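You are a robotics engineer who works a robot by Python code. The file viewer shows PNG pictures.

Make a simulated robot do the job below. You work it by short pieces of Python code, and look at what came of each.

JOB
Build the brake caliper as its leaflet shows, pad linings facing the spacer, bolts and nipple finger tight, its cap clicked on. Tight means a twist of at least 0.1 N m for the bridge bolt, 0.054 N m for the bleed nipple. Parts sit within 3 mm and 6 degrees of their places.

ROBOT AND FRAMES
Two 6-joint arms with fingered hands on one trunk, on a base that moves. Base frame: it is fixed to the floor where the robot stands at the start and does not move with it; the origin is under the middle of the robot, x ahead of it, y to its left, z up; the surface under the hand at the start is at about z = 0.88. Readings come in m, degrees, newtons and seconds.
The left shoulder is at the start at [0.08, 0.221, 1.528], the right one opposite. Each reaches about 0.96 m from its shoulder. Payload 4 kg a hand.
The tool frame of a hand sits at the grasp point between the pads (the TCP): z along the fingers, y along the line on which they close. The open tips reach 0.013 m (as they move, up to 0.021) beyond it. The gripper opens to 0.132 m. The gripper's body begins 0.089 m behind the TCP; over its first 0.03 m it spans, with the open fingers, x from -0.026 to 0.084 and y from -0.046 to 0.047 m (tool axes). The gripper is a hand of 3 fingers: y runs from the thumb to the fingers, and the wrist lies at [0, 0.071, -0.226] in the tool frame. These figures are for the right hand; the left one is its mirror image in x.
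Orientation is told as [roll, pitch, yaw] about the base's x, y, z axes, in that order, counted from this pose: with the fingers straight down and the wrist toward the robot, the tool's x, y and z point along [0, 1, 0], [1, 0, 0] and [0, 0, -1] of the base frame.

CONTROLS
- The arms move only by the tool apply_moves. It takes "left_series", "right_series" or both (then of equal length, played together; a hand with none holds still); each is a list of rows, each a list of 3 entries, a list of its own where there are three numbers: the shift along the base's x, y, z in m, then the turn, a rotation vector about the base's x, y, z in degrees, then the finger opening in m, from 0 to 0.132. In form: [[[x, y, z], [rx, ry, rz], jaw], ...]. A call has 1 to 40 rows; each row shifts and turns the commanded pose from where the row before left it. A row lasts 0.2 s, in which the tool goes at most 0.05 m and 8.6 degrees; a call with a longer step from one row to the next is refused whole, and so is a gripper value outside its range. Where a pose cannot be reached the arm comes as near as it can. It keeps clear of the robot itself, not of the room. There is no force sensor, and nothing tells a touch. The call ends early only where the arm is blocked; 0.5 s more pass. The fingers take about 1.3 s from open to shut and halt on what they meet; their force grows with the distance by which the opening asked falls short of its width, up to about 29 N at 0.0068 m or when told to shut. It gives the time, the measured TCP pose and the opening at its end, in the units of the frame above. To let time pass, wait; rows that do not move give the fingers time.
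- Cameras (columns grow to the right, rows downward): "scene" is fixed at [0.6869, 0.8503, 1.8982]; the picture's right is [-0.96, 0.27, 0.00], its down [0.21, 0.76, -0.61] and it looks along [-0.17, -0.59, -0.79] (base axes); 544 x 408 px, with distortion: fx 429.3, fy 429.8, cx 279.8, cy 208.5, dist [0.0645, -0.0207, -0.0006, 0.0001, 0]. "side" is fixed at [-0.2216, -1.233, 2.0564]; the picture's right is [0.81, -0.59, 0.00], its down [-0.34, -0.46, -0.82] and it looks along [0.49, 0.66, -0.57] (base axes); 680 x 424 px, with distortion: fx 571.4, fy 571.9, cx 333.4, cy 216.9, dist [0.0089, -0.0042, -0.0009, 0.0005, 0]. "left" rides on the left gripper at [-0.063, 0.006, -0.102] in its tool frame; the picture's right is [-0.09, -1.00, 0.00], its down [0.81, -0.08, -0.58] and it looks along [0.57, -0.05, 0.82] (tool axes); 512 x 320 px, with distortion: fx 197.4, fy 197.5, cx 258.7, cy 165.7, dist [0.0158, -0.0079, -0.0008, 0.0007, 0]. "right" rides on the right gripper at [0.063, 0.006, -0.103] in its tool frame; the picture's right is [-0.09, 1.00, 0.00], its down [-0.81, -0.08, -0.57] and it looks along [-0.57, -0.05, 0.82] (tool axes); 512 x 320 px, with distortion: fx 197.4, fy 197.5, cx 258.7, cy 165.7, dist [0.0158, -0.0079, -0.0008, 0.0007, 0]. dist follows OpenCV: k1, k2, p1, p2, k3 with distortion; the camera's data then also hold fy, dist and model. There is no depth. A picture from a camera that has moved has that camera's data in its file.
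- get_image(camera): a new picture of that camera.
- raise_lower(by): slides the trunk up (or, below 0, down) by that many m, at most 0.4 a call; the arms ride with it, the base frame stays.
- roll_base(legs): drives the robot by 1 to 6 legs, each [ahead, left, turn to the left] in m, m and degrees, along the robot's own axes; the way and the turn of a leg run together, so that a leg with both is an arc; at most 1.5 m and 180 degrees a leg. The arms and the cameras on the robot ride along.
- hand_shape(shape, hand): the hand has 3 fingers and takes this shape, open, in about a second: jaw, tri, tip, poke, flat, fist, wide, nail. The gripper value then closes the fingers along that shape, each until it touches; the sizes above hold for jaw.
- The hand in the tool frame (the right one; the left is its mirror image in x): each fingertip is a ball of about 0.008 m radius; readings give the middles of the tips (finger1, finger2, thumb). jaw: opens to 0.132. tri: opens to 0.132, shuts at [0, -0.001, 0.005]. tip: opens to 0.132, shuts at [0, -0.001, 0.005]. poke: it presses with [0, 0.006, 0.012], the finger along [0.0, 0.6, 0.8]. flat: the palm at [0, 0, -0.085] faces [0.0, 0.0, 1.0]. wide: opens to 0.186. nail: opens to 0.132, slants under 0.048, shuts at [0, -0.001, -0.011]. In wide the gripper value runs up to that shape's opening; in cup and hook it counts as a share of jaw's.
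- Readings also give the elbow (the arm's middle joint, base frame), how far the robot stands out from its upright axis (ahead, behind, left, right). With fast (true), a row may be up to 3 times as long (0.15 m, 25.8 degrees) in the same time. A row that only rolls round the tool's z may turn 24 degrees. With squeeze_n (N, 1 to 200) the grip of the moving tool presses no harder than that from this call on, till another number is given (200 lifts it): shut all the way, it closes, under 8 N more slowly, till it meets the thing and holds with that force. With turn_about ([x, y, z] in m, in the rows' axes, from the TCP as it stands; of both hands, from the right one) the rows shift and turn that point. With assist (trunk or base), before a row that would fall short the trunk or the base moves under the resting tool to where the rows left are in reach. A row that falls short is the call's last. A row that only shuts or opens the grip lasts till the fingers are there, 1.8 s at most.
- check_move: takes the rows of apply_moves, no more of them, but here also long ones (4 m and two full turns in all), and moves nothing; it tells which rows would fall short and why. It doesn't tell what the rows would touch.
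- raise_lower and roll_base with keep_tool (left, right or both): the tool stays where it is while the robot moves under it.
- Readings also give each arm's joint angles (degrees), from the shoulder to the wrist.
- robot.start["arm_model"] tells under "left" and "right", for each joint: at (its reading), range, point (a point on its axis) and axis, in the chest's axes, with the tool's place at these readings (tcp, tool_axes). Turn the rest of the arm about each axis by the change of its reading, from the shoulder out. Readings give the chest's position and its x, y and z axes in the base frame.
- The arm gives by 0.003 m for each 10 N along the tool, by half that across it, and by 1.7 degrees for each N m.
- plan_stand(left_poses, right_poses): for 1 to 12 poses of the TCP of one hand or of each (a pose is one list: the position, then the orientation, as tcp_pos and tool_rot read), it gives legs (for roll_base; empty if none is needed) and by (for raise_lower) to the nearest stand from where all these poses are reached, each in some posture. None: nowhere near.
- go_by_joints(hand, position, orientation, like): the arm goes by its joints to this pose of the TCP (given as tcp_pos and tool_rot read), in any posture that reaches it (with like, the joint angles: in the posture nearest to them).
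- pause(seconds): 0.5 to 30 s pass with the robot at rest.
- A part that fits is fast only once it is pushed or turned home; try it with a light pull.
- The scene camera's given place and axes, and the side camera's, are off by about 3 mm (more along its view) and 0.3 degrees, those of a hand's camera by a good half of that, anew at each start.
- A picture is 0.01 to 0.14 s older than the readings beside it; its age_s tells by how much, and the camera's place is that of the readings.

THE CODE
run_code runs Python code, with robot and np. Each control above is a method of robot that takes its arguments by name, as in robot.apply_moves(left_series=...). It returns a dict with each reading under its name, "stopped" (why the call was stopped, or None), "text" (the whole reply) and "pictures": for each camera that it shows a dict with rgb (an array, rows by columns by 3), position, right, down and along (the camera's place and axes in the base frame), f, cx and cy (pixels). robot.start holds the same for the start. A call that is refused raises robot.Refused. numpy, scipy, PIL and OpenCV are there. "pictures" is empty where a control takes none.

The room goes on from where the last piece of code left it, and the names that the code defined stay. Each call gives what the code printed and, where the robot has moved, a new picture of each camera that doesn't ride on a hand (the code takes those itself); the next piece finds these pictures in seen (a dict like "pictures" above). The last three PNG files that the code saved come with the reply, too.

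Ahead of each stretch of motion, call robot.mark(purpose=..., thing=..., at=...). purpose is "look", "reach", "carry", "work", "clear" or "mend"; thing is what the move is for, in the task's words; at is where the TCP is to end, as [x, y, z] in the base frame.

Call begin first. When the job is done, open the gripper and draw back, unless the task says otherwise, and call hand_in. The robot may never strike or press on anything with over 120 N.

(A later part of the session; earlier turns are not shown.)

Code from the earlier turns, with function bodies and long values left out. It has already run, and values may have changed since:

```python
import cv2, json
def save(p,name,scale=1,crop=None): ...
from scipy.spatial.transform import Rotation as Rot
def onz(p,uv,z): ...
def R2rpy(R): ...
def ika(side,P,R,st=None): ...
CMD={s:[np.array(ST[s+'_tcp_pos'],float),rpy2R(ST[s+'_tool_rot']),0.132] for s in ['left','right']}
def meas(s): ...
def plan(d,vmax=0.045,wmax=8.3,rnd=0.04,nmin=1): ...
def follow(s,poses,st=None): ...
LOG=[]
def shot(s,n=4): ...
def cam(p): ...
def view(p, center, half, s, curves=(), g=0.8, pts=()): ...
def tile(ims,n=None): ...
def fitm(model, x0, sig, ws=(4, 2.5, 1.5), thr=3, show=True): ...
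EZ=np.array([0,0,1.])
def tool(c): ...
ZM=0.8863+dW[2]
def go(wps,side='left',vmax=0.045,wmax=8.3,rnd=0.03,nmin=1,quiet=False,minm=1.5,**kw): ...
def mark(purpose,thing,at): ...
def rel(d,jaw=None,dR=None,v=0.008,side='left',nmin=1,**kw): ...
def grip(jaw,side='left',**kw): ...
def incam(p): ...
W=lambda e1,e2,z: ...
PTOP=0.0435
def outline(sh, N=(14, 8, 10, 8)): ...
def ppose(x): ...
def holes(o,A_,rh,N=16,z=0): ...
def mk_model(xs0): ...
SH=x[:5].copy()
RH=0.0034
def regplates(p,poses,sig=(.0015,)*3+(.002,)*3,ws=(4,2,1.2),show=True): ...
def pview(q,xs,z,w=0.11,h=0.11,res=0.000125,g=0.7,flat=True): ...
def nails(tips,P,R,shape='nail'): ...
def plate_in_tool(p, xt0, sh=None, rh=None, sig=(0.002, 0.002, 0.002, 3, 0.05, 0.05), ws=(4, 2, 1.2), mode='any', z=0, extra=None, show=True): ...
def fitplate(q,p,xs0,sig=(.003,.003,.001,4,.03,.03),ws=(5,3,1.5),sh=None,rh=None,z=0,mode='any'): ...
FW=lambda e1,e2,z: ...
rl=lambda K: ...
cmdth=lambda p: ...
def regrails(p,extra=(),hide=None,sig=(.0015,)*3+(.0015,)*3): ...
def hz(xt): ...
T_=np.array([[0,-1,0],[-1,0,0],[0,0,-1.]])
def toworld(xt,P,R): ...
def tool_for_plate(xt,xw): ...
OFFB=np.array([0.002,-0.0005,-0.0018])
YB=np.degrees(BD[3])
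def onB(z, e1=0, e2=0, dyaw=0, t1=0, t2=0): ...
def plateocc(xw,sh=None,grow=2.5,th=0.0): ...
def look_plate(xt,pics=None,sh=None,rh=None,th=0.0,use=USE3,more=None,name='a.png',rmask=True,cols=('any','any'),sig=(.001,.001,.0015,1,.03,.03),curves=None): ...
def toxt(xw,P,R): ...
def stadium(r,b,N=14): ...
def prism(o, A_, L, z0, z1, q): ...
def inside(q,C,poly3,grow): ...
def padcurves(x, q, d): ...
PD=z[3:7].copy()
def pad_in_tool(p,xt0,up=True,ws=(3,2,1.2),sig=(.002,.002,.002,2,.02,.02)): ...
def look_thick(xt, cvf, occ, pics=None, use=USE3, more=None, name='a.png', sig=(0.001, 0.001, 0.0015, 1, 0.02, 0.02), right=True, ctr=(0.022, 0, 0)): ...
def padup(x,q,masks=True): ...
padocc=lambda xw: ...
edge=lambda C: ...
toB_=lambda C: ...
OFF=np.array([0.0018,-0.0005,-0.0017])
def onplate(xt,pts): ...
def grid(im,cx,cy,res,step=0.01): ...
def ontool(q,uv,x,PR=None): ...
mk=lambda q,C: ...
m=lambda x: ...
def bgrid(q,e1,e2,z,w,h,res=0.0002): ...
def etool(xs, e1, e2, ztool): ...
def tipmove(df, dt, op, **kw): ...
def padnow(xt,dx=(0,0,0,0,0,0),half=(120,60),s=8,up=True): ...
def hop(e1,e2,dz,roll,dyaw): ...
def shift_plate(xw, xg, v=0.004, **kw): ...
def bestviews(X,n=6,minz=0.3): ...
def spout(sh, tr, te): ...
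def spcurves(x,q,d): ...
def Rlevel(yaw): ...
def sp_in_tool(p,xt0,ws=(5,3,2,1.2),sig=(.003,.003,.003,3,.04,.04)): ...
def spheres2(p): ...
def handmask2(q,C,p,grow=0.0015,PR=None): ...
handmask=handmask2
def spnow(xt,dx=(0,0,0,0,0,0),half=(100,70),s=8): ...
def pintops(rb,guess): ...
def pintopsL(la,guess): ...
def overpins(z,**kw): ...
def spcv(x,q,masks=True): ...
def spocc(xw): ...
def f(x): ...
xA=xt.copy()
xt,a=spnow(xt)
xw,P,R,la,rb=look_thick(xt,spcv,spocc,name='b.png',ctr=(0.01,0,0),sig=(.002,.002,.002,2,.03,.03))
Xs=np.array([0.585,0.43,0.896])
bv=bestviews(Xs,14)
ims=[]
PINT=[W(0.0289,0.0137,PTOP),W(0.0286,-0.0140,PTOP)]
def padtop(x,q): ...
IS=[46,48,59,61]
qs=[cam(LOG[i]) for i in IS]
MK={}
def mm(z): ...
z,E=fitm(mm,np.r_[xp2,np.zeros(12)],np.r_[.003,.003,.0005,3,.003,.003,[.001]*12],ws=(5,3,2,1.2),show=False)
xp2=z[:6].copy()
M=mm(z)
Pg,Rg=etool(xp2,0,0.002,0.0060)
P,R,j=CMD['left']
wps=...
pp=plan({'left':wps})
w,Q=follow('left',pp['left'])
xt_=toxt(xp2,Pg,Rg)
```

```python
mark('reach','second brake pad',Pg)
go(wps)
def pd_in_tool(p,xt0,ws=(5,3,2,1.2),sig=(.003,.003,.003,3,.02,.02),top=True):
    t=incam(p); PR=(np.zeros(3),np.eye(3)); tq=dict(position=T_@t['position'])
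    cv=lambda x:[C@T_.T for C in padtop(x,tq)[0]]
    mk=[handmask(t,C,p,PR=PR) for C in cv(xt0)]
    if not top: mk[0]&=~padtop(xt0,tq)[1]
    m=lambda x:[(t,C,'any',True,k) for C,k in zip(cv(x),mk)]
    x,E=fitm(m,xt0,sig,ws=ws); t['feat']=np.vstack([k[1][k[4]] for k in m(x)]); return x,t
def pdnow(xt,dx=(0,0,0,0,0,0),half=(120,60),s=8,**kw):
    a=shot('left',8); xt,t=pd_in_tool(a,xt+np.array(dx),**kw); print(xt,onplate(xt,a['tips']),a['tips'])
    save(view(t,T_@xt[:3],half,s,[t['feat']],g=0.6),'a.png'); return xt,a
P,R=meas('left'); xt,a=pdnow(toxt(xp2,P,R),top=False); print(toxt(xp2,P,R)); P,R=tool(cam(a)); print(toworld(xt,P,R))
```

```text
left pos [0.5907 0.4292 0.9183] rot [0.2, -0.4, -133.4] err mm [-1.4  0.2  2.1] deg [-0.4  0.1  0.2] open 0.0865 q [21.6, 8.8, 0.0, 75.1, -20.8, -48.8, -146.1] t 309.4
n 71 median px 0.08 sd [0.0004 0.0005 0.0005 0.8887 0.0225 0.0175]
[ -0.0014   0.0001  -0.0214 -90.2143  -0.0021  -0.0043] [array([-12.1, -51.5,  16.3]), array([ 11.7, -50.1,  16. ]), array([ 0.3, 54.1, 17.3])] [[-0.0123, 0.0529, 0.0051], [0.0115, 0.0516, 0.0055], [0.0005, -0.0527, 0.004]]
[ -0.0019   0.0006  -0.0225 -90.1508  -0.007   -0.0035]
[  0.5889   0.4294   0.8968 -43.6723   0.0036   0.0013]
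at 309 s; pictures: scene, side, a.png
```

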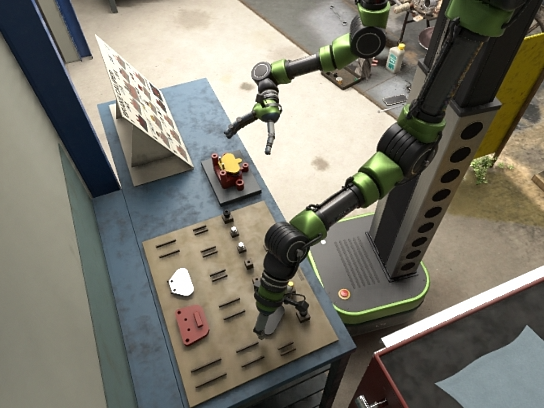

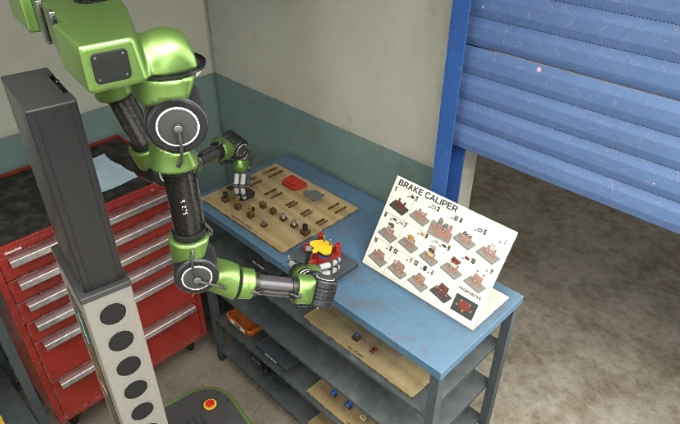

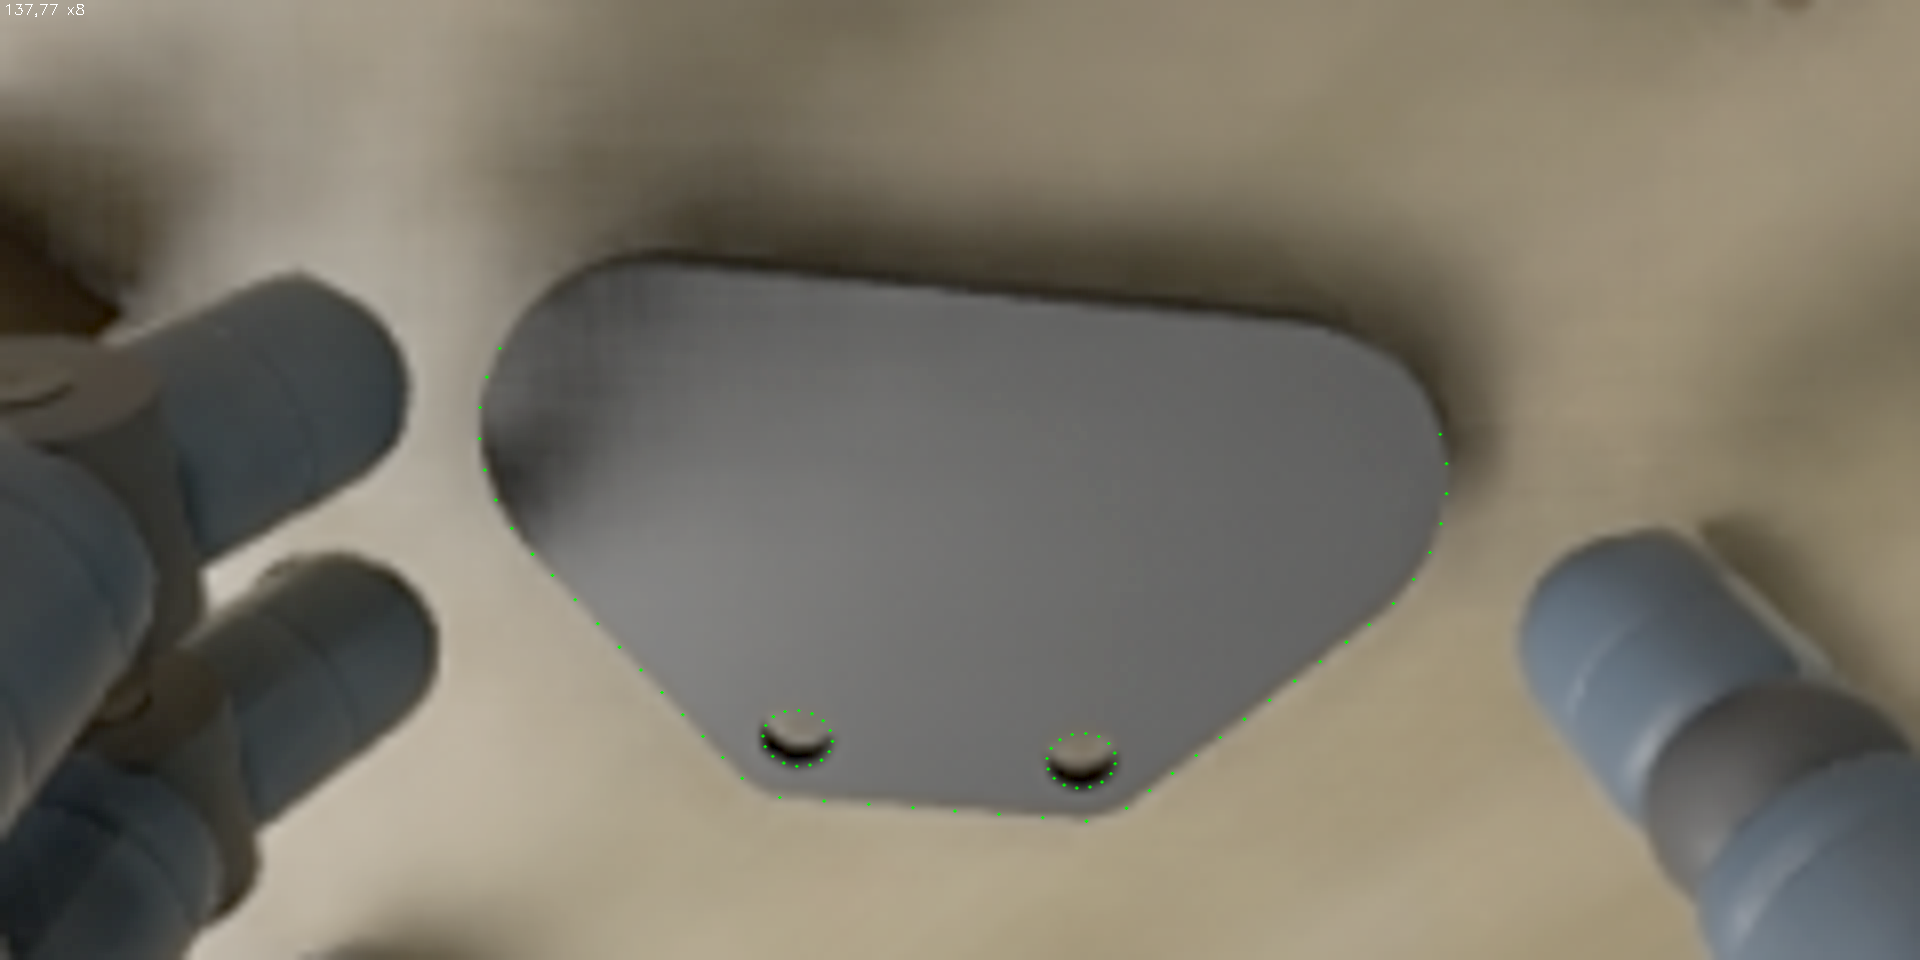

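```python
P,R,j=CMD['left']; dR=Rot.from_rotvec(-0.5*R[:,0],degrees=True).as_matrix(); print('thumb goes',((dR@R-R)@[0,-0.05,0])[2])
go([(P+[0,0,-0.0162],dR@R,j,0.007)])
grip(0.0,squeeze_n=8)
xt,a=pdnow(xt,(0,0,0.0155,0,0,0))
```

```text
thumb goes -0.0004363267749186968
left pos [0.5893 0.4299 0.9018] rot [0.2, -0.3, -133.4] err mm [-2.8  0.9  1.8] deg [ 0.  -0.3  0.2] open 0.0865 q [21.5, 9.4, 0.0, 71.6, -21.8, -46.1, -144.6] t 310.5
opening 0.0754 [[-0.0123, 0.0481, 0.0051], [0.0125, 0.0468, 0.0058], [-0.0001, -0.0469, 0.0034]] [0.5894, 0.4299, 0.9017] t 311.6
n 87 median px 0.09 sd [0.0004 0.0003 0.0005 0.7203 0.0184 0.0097]
[ -0.0017   0.0007  -0.0056 -90.081   -0.0049  -0.0069] [array([-11.6, -46.5,   0.7]), array([ 13.2, -45.1,   0.1]), array([ 0.5, 48.6,  2. ])] [[-0.0123, 0.0481, 0.0051], [0.0125, 0.0468, 0.0058], [-0.0001, -0.0469, 0.0034]]
at 312 s; pictures: scene, side, a.png
```

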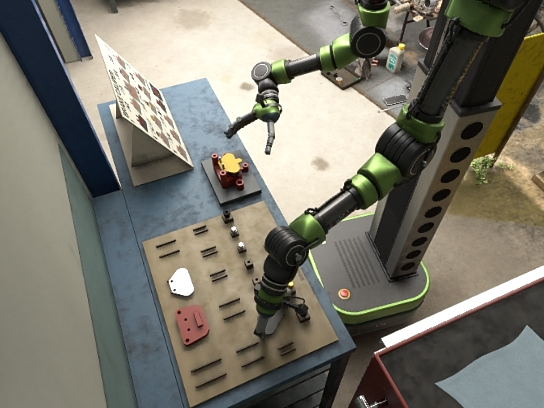

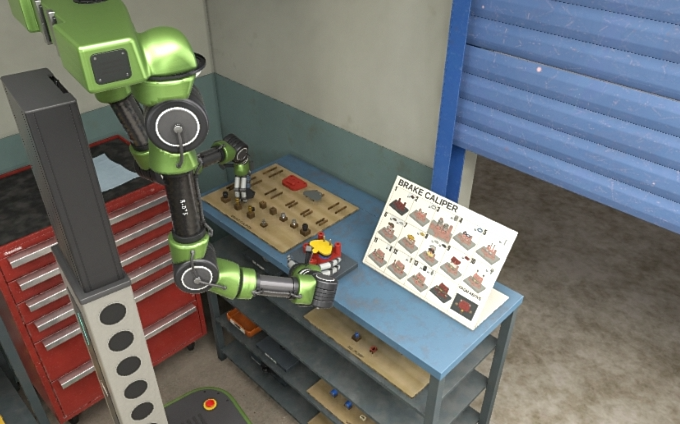

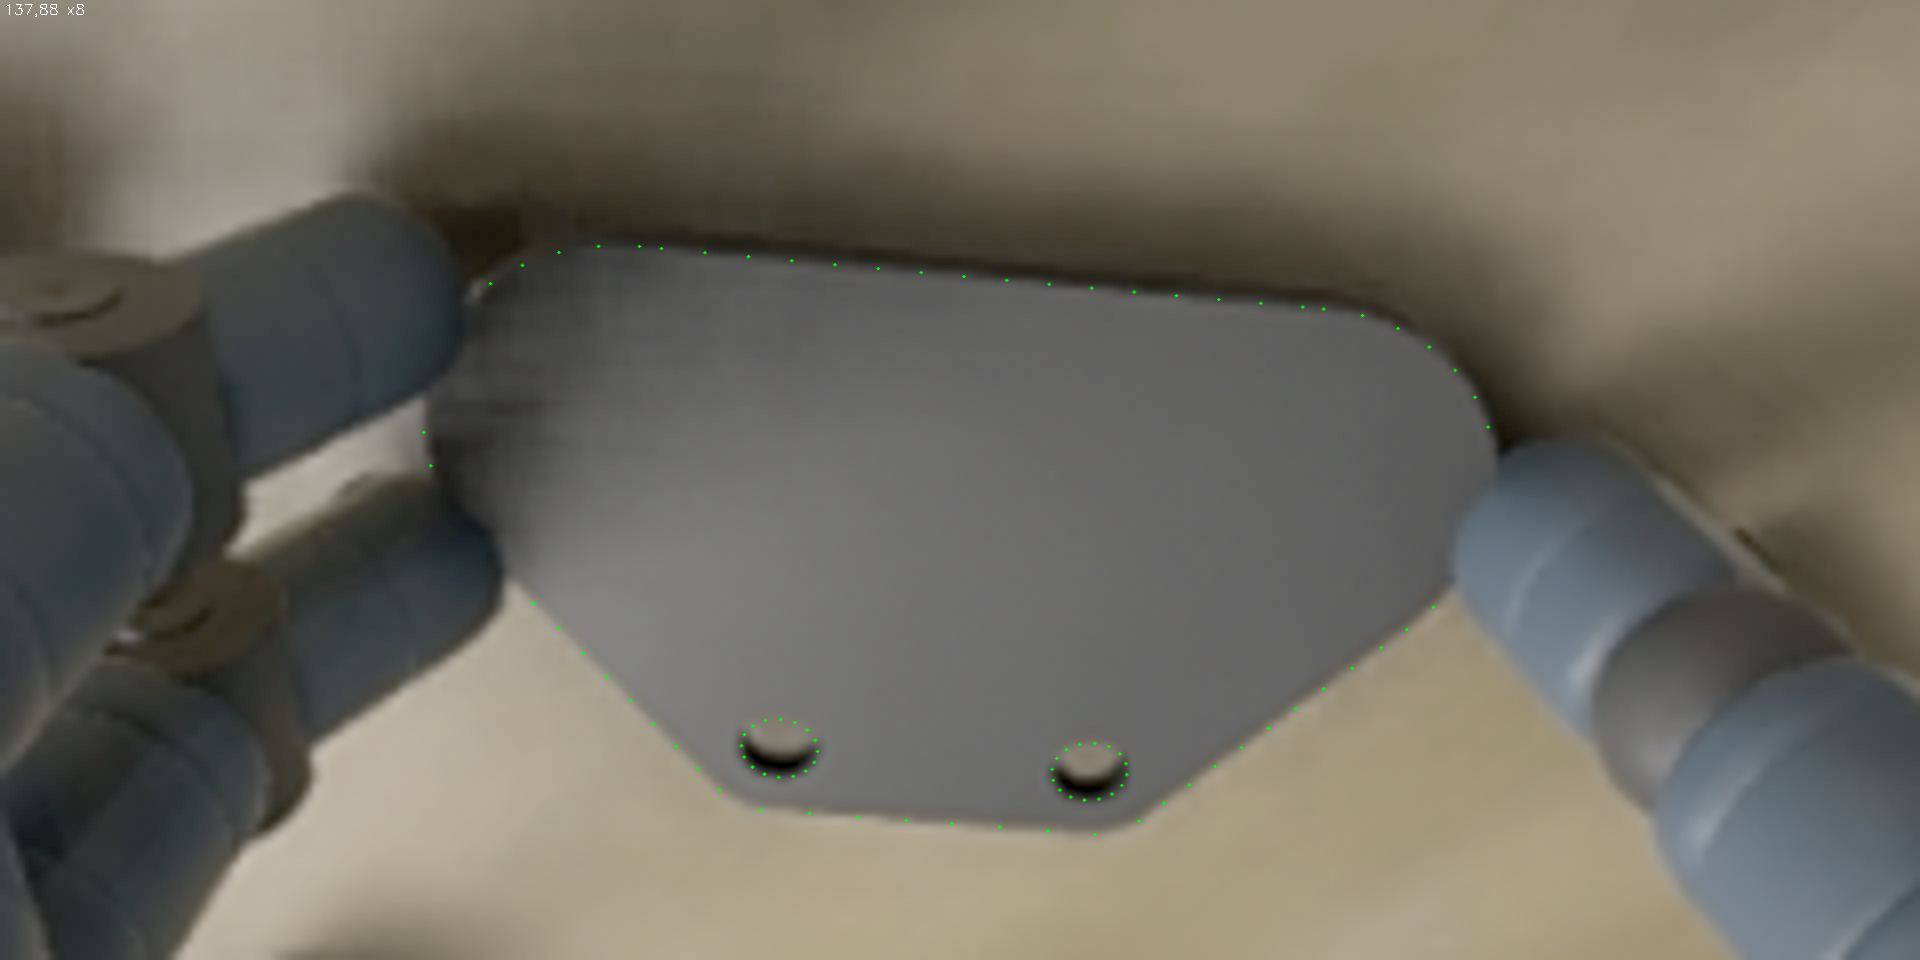

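```python
mark('carry','second brake pad',W(0,0.002,0.036))
xA=xt.copy(); rel([0,0,0.012],v=0.005)
xt,a=pdnow(xt); print('slip',xt-xA)
```

```text
left pos [0.5897 0.4294 0.9144] rot [0.2, -0.5, -133.5] err mm [-2.4  0.4  2.4] deg [-0.1 -0.1  0.1] open 0.0744 q [21.6, 9.0, 0.0, 74.2, -20.9, -48.3, -145.9] t 312.8
n 86 median px 0.09 sd [0.0005 0.0003 0.0006 0.7779 0.0196 0.0104]
[ -0.0023   0.0006  -0.0064 -89.9846   0.0009  -0.0294] [array([-11.1, -44.7,   0.7]), array([ 13.1, -44.5,   1. ]), array([ 0.4, 48.6,  2.9])] [[-0.0117, 0.047, 0.0054], [0.0125, 0.0468, 0.0058], [-0.0001, -0.0463, 0.0036]]
slip [-0.0007 -0.0001 -0.0008  0.0964  0.0058 -0.0225]
at 313 s; pictures: scene, side, a.png
```

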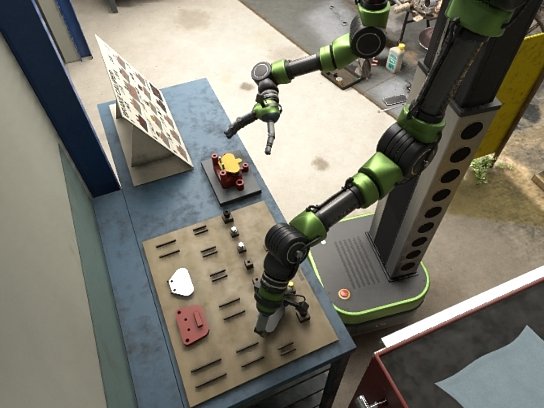

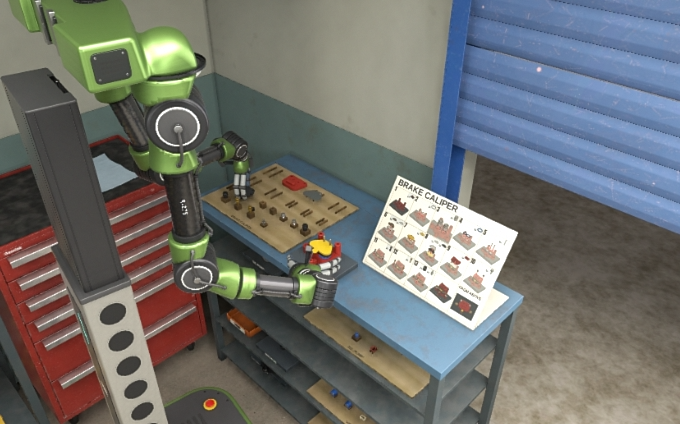

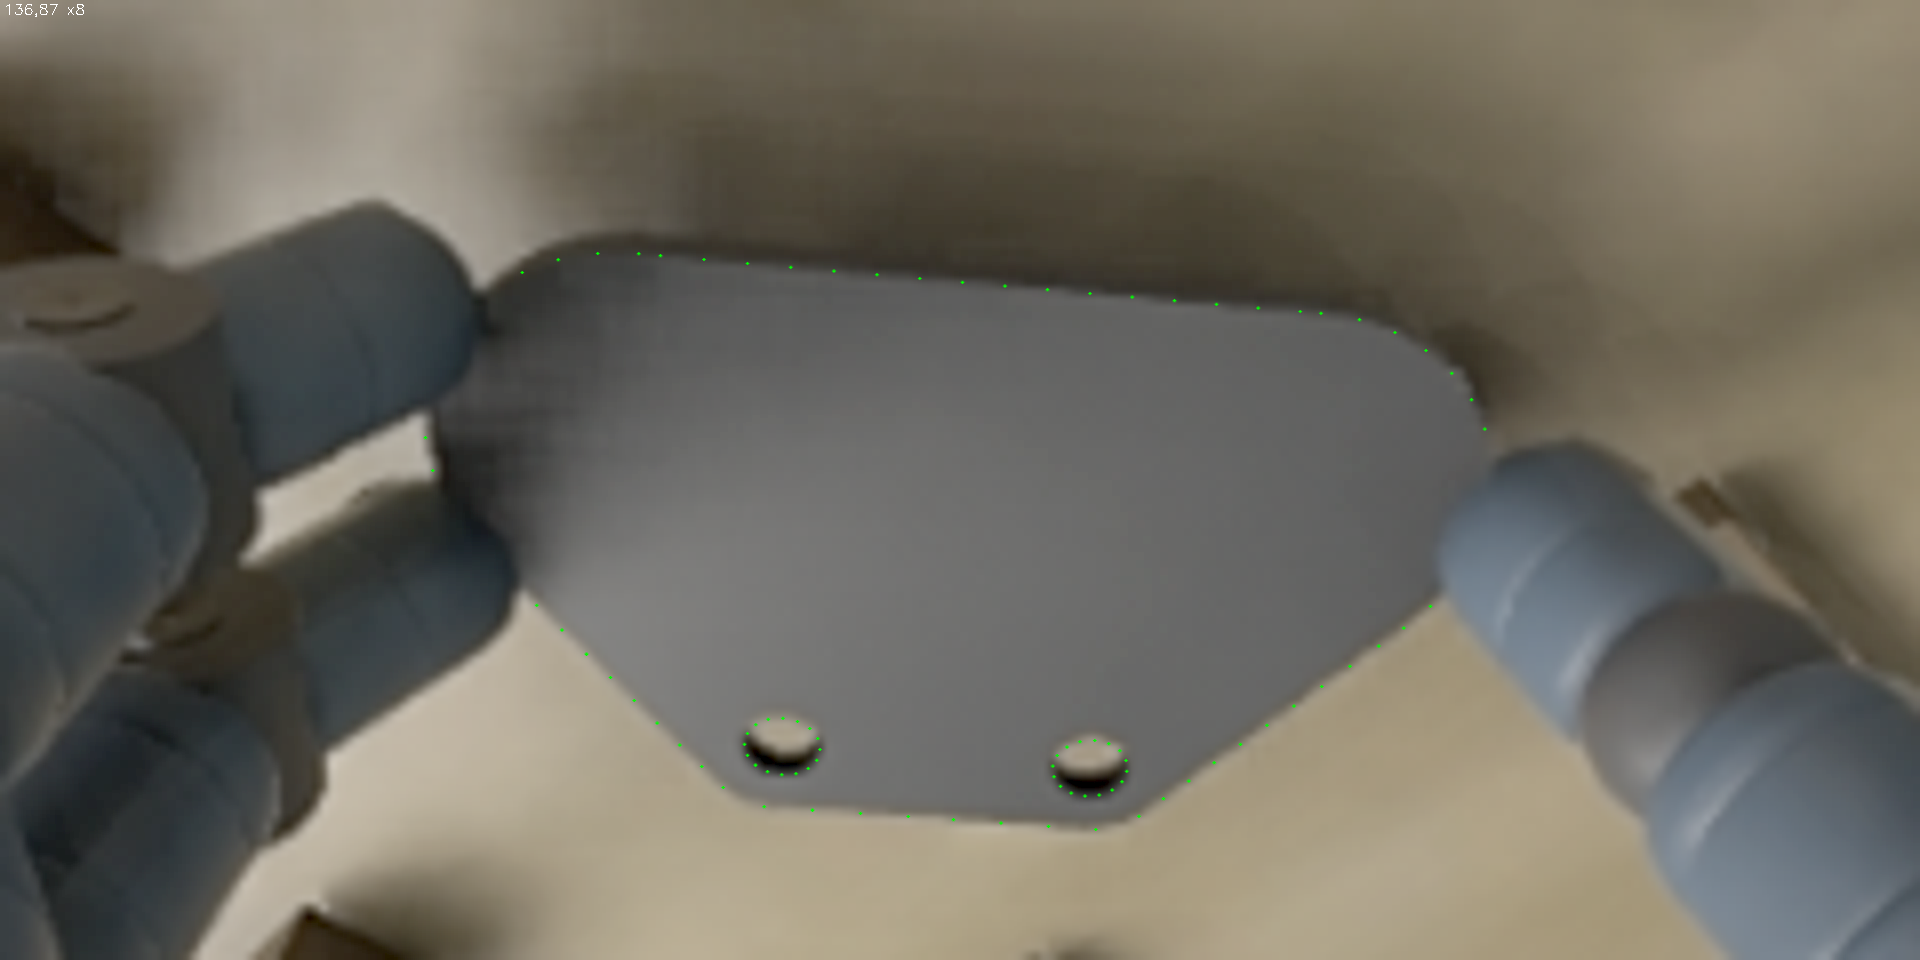

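```python
xB=xt.copy()
xg=np.array([0.662,0.366,ZM+0.008+0.0085+0.007,YB,0,0]); Ph,Rh=tool_for_plate(xt,xg); print(Ph,R2rpy(Rh))
P,R,j=CMD['left']
go([(Ph+OFF,Rh,0.0,0.03)],wmax=7.5)
xt,a=pdnow(xt); print('slip',xt-xB)
```

```text
[0.6621 0.3683 0.9173] [  1.6835   0.05   -81.6294]
left pos [0.6624 0.3681 0.9174] rot [1.7, 0.2, -81.8] err mm [-1.5  0.3  1.8] deg [ 0.2  0.  -0.2] open 0.032 q [8.2, 27.7, 0.0, 47.4, -41.4, -77.3, -78.9] t 315.1
n 24 median px 0.29 sd [0.0014 0.0019 0.0036 2.4439 0.0379 0.0439]
[ -0.0002  -0.0011  -0.0109 -89.3072  -0.0012  -0.0453] [array([-14. , -26. ,   4.9]), array([ 10.7, -25.6,   6.4]), array([-1. , 24.2,  7.1])] [[-0.0124, 0.0264, 0.0054], [0.0124, 0.0257, 0.0051], [0.0001, -0.0239, 0.0037]]
slip [ 0.0021 -0.0017 -0.0045  0.6774 -0.002  -0.0159]
at 316 s; pictures: scene, side, a.png
```

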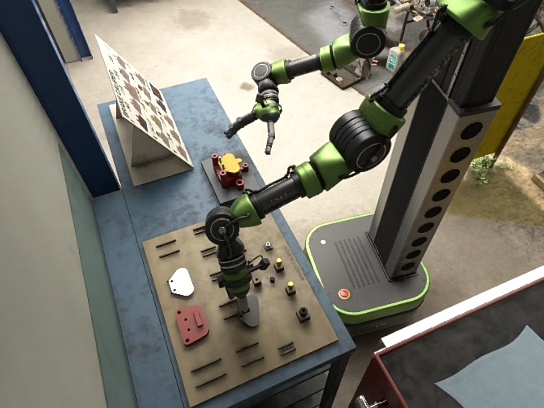

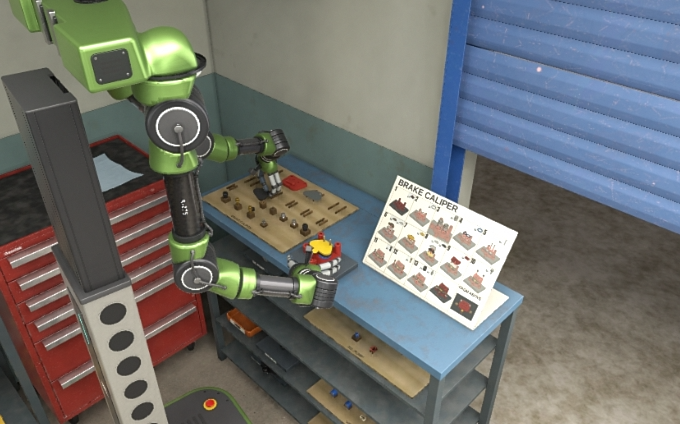

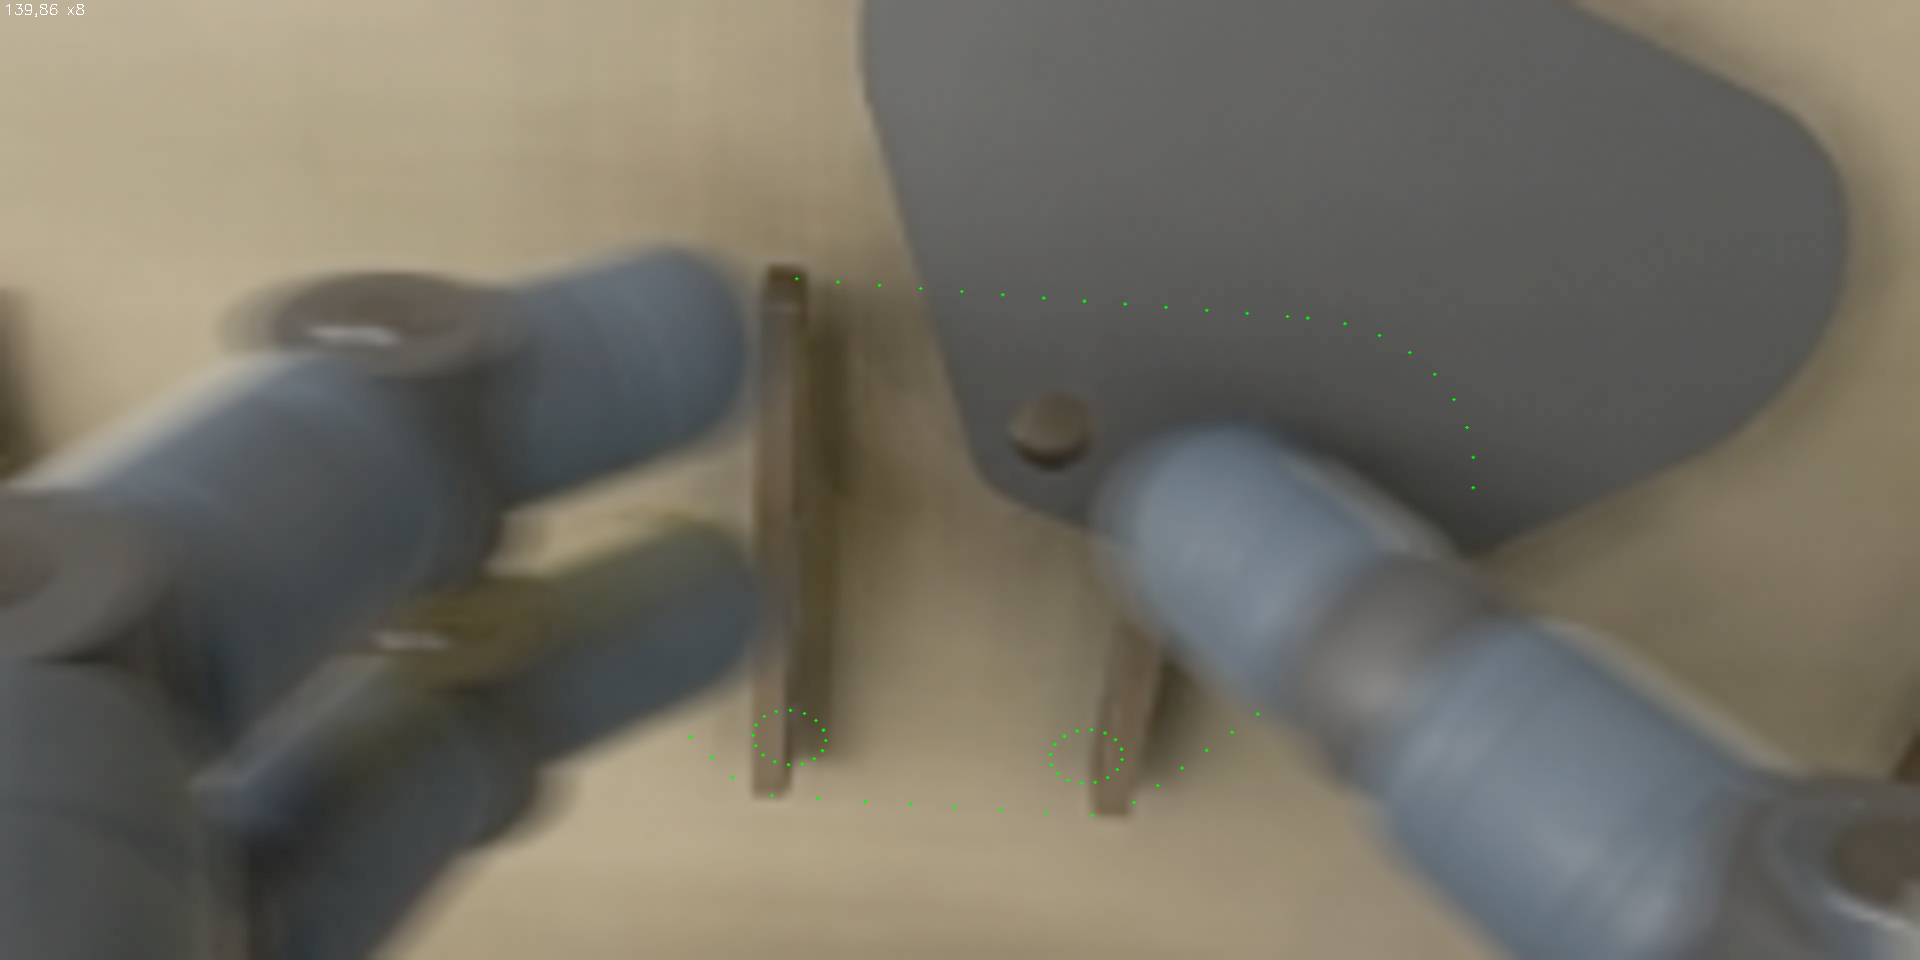

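```python
a=shot('left',8); q=cam(a); save(a,'c.png',3)
h=onz(q,np.array([[139+1052/8-.44,86+430/8-.44]]),0.898)[0]; print(h)
best=None
for yaw in (-16,-10,-4):
    o_,A_=ppose([0,0,0,yaw,-0.04,0]); x0=np.r_[h-A_@[0.029,-0.014,0],yaw,-0.04,0]
    mk=[handmask(q,C,dict(a,tips=[[-.012,.006,.005],[.012,.006,.005],[0,-.009,.004]]),grow=0.003) for C in padtop(x0,q)[0]]
    m=lambda x:[(q,C,'any',True,k) for C,k in zip(padtop(x,q)[0],mk)]
    x,E=fitm(m,x0,(.003,.003,.003,5,.06,.06),ws=(10,6,3,2,1.2)); print(x)
    n_=sum(len(e) for e in E)
    if best is None or n_>best[0]: best=(n_,x,np.vstack([k[1][k[4]] for k in m(x)]))
xp2=best[1]; o,A_=ppose(xp2); print([(pt,round((o+A_@[*pt,0])[2]-ZM,4)) for pt in ((0,0),(-.017,0),(.0365,0),(0,.042),(0,-.042))])
save(view(q,o,(110,85),8,[best[2]],g=0.7),'a.png')
save(pview(q,xp2,ZM+0.008,w=0.18,h=0.16,res=0.000125),'b.png')
```

```text
[0.6602 0.3761 0.898 ]
n 52 median px 0.12 sd [0.0002 0.0002 0.0012 0.3574 0.0325 0.0304]
[ 0.6333  0.3946  0.896  -9.9263 -0.0881 -0.0181]
n 52 median px 0.12 sd [0.0002 0.0002 0.0013 0.3551 0.0327 0.0316]
[ 0.6333  0.3946  0.8959 -9.9209 -0.0922 -0.0181]
n 61 median px 0.13 sd [0.0002 0.0002 0.0012 0.3427 0.0284 0.0281]
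[ 0.6333  0.3946  0.8961 -9.923  -0.0978 -0.0133]
[((0, 0), np.float64(0.0087)), ((-0.017, 0), np.float64(0.0071)), ((0.0365, 0), np.float64(0.0121)), ((0, 0.042), np.float64(0.01)), ((0, -0.042), np.float64(0.0075))]
at 316 s; pictures: c.png, a.png, b.png
```

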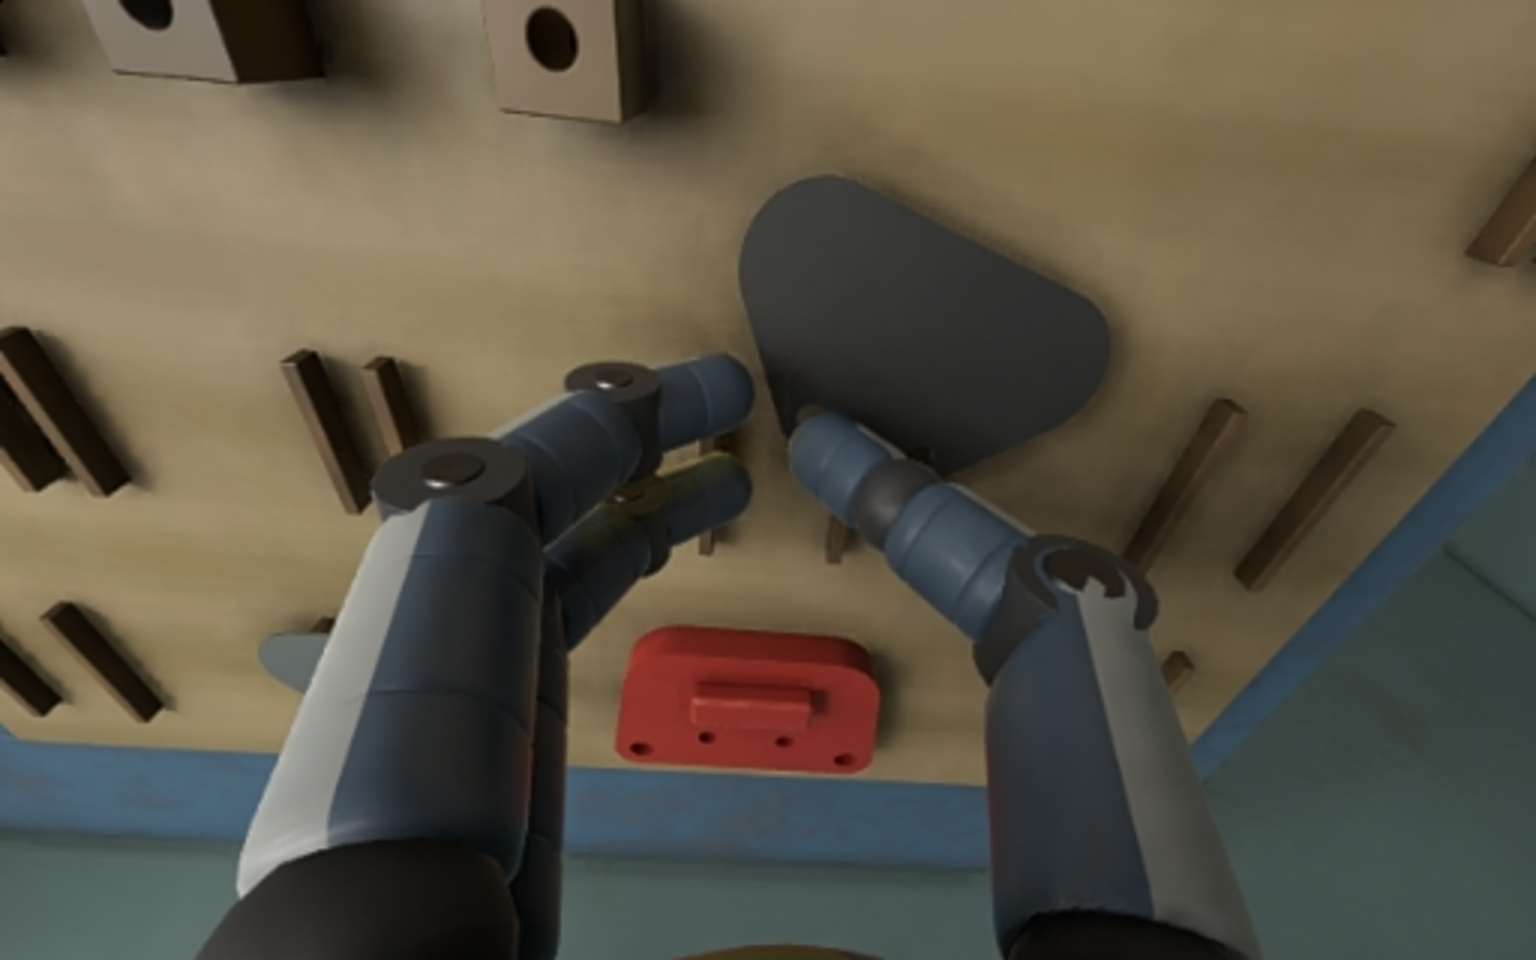

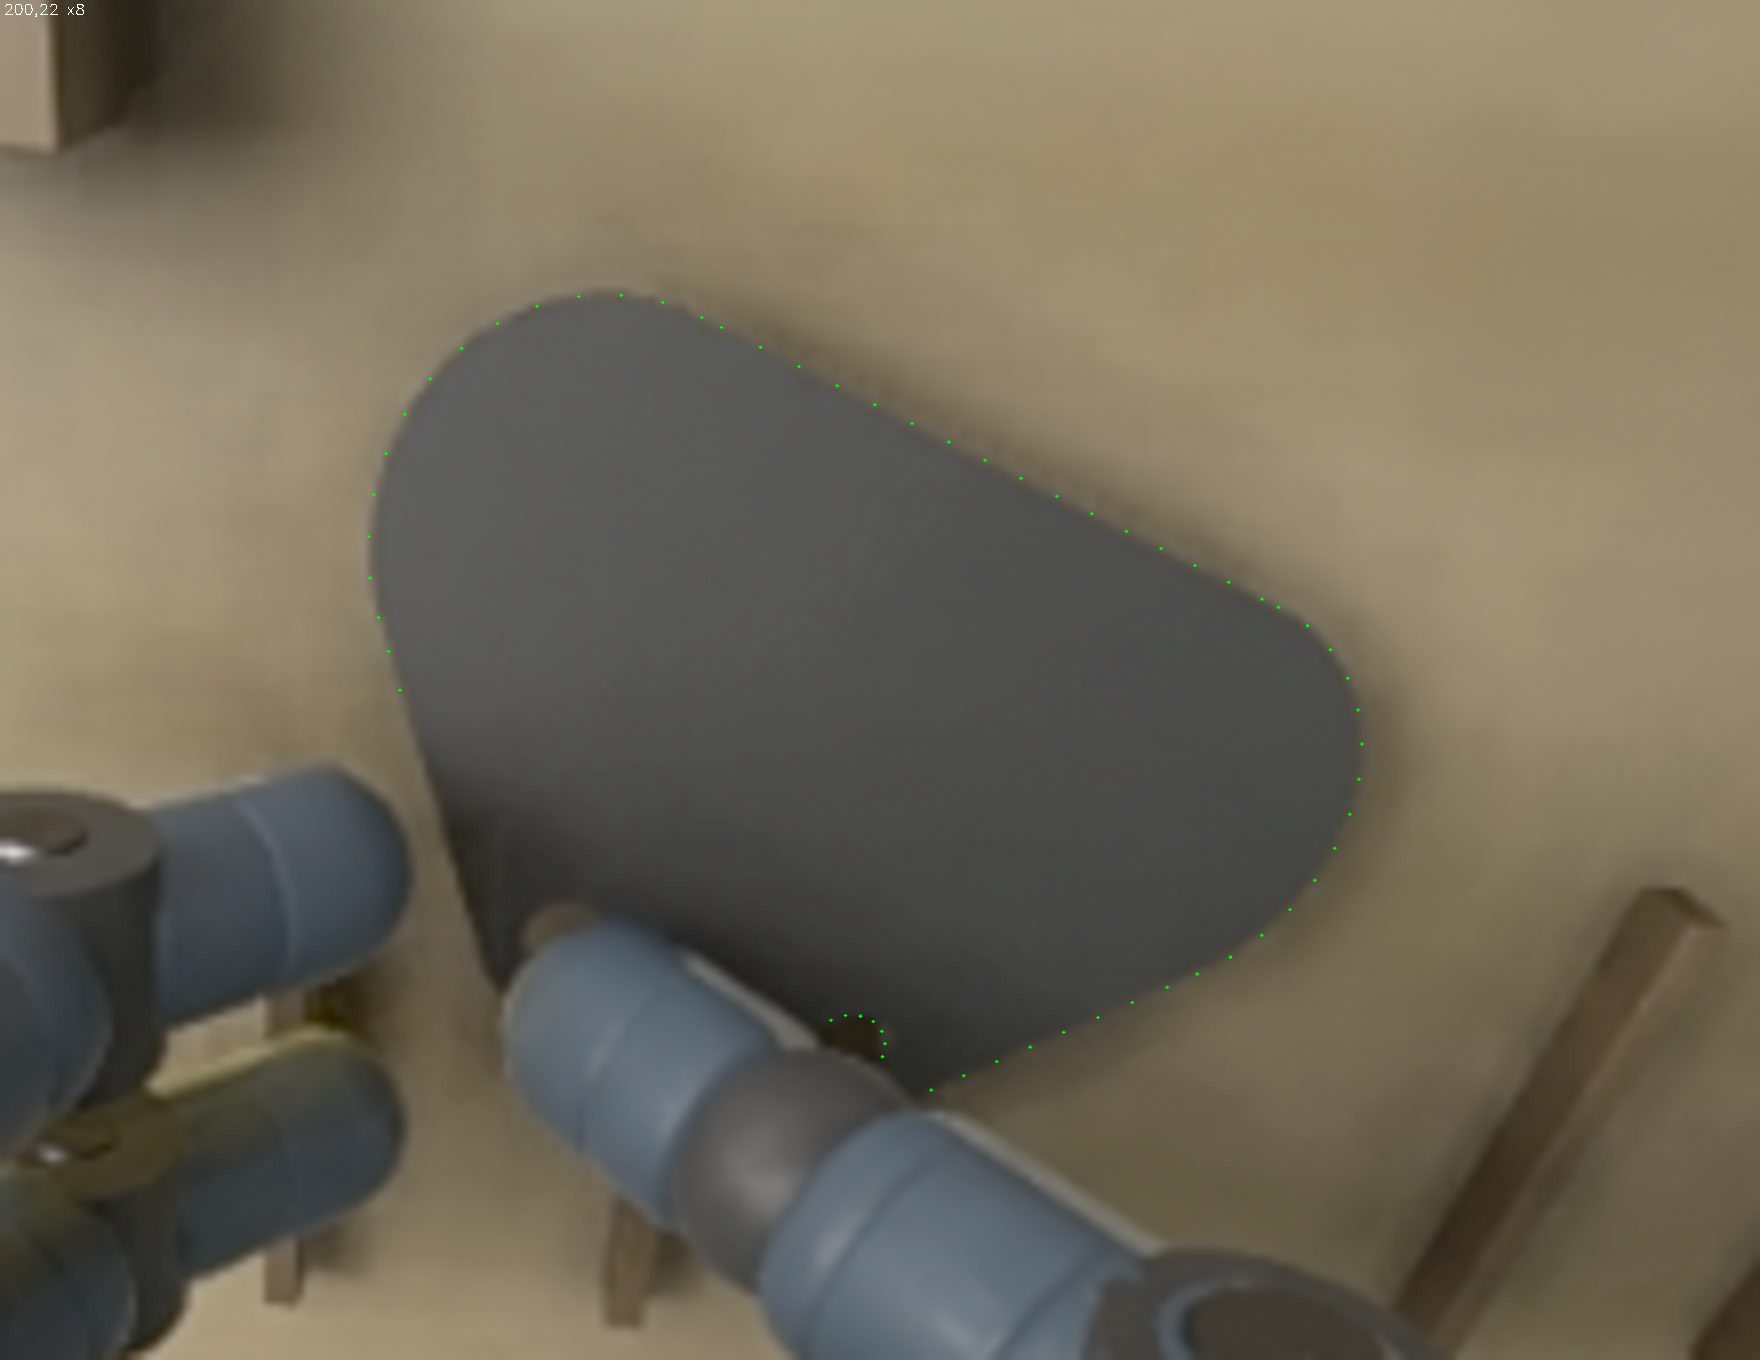

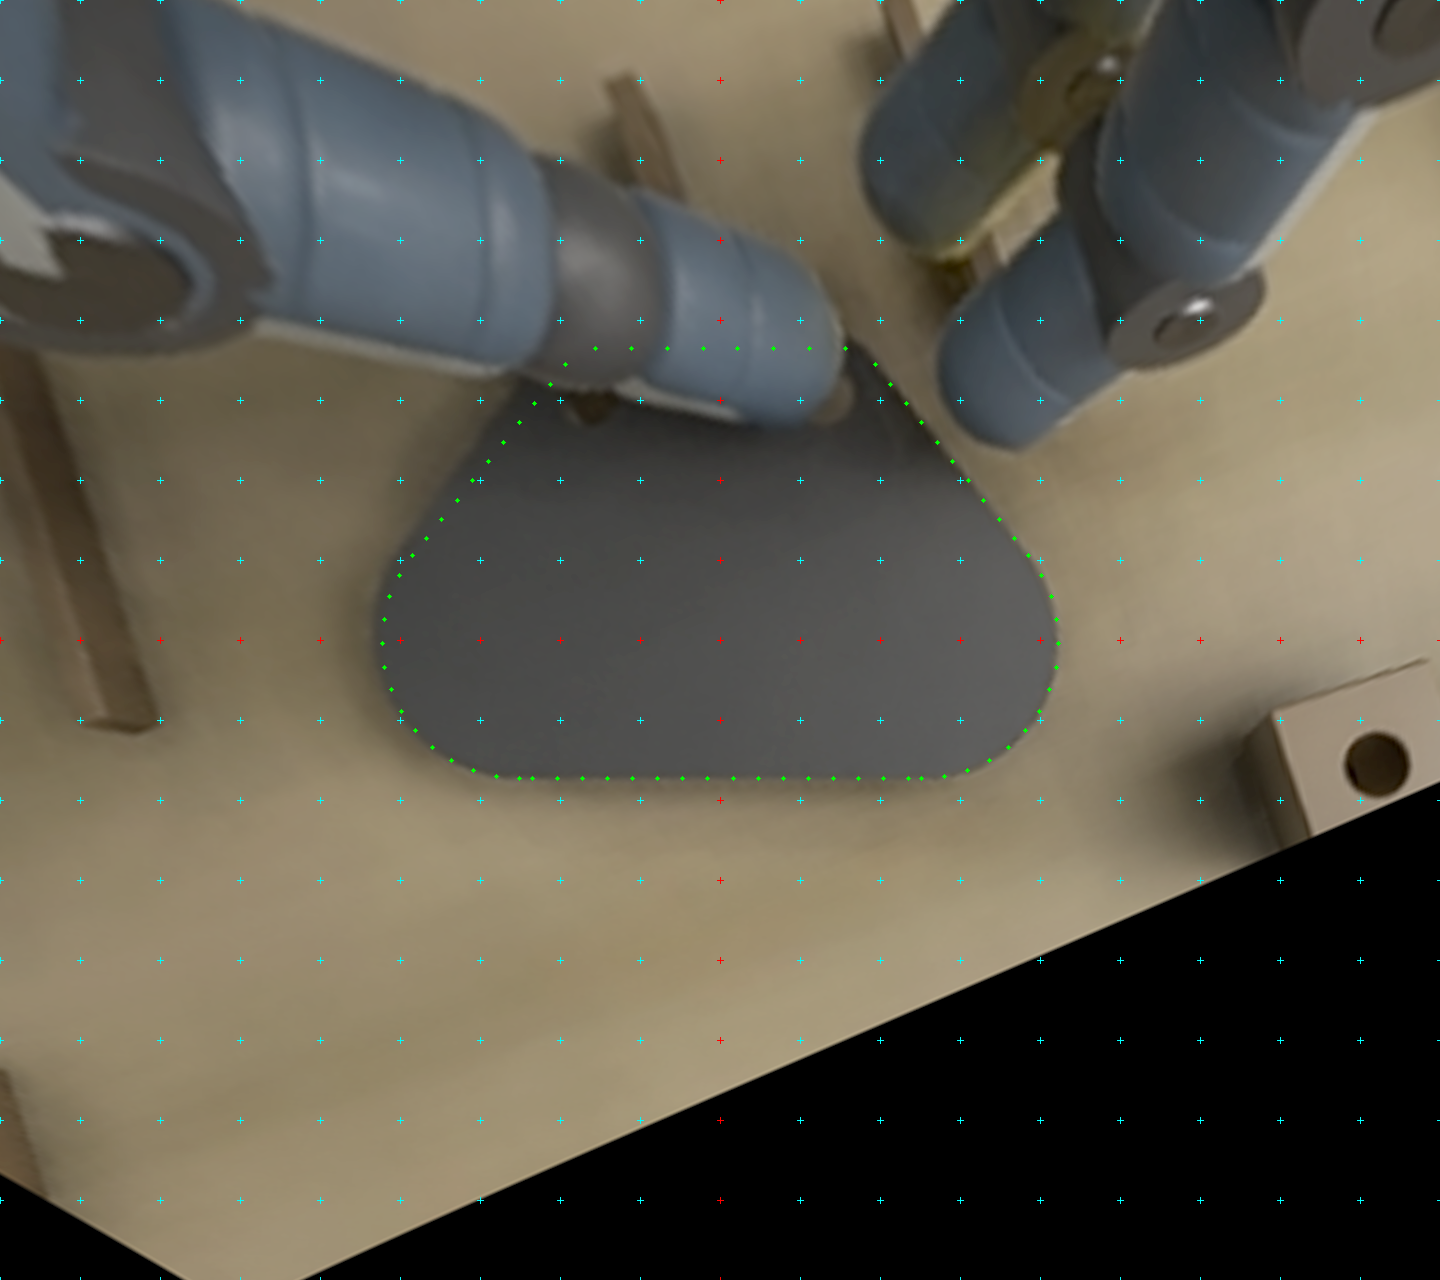

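```python
RL=onz(q,np.array([[139+787/8-.44,86+305/8-.44],[139+770/8-.44,86+795/8-.44],[139+1110/8-.44,86+812/8-.44]]),ZM+0.008); print(RL)
xp2=np.array([0.6333,0.3946,ZM+0.0096,-9.9,-0.085,0.0])
o,A_=ppose(xp2); Rg=Rlevel(-99.9); Pg=o+A_@[0.001,0.002,0]; Pg[2]=ZM+0.0142
P,R,j=CMD['left']
mark('mend','second brake pad',Pg)
go([(P+[-0.008,0.007,0.008],R,0.04),(Pg+OFF+EZ*0.02,Rg,0.088),(Pg+OFF+EZ*0.013,Rg,0.088,0.008)],rnd=0.006)
P,R=meas('left'); xt,a=pdnow(toxt(xp2,P,R),sig=(.003,.003,.002,3,.04,.04)); print(toxt(xp2,P,R)); P,R=tool(cam(a)); print(toworld(xt,P,R))
```

```text
[[0.6553 0.3518 0.8954]
 [0.7105 0.3595 0.8954]
 [0.7045 0.395  0.8954]]
left pos [0.6347 0.3969 0.9143] rot [0.0, 0.0, -99.9] err mm [-1.7  1.   1.4] deg [0. 0. 0.] open 0.088 q [12.5, 20.0, 0.0, 58.9, -40.1, -67.1, -100.2] t 317.6
n 89 median px 0.12 sd [0.0006 0.0003 0.0007 0.8173 0.0329 0.017 ]
[ -0.0026   0.0013  -0.0164 -90.3179   0.0137   0.1275] [array([ -9.1, -49.8,  12.7]), array([ 13.8, -49.9,   8. ]), array([ 2.5, 54.8, 13.1])] [[-0.0123, 0.0522, 0.0044], [0.011, 0.0525, 0.0061], [-0.0001, -0.0523, 0.0038]]
[ -0.0025   0.001   -0.0173 -90.      -0.0146   0.0837]
[  0.6328   0.3939   0.8978 -10.2194  -0.1214   0.0343]
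at 318 s; pictures: scene, side, a.png
```

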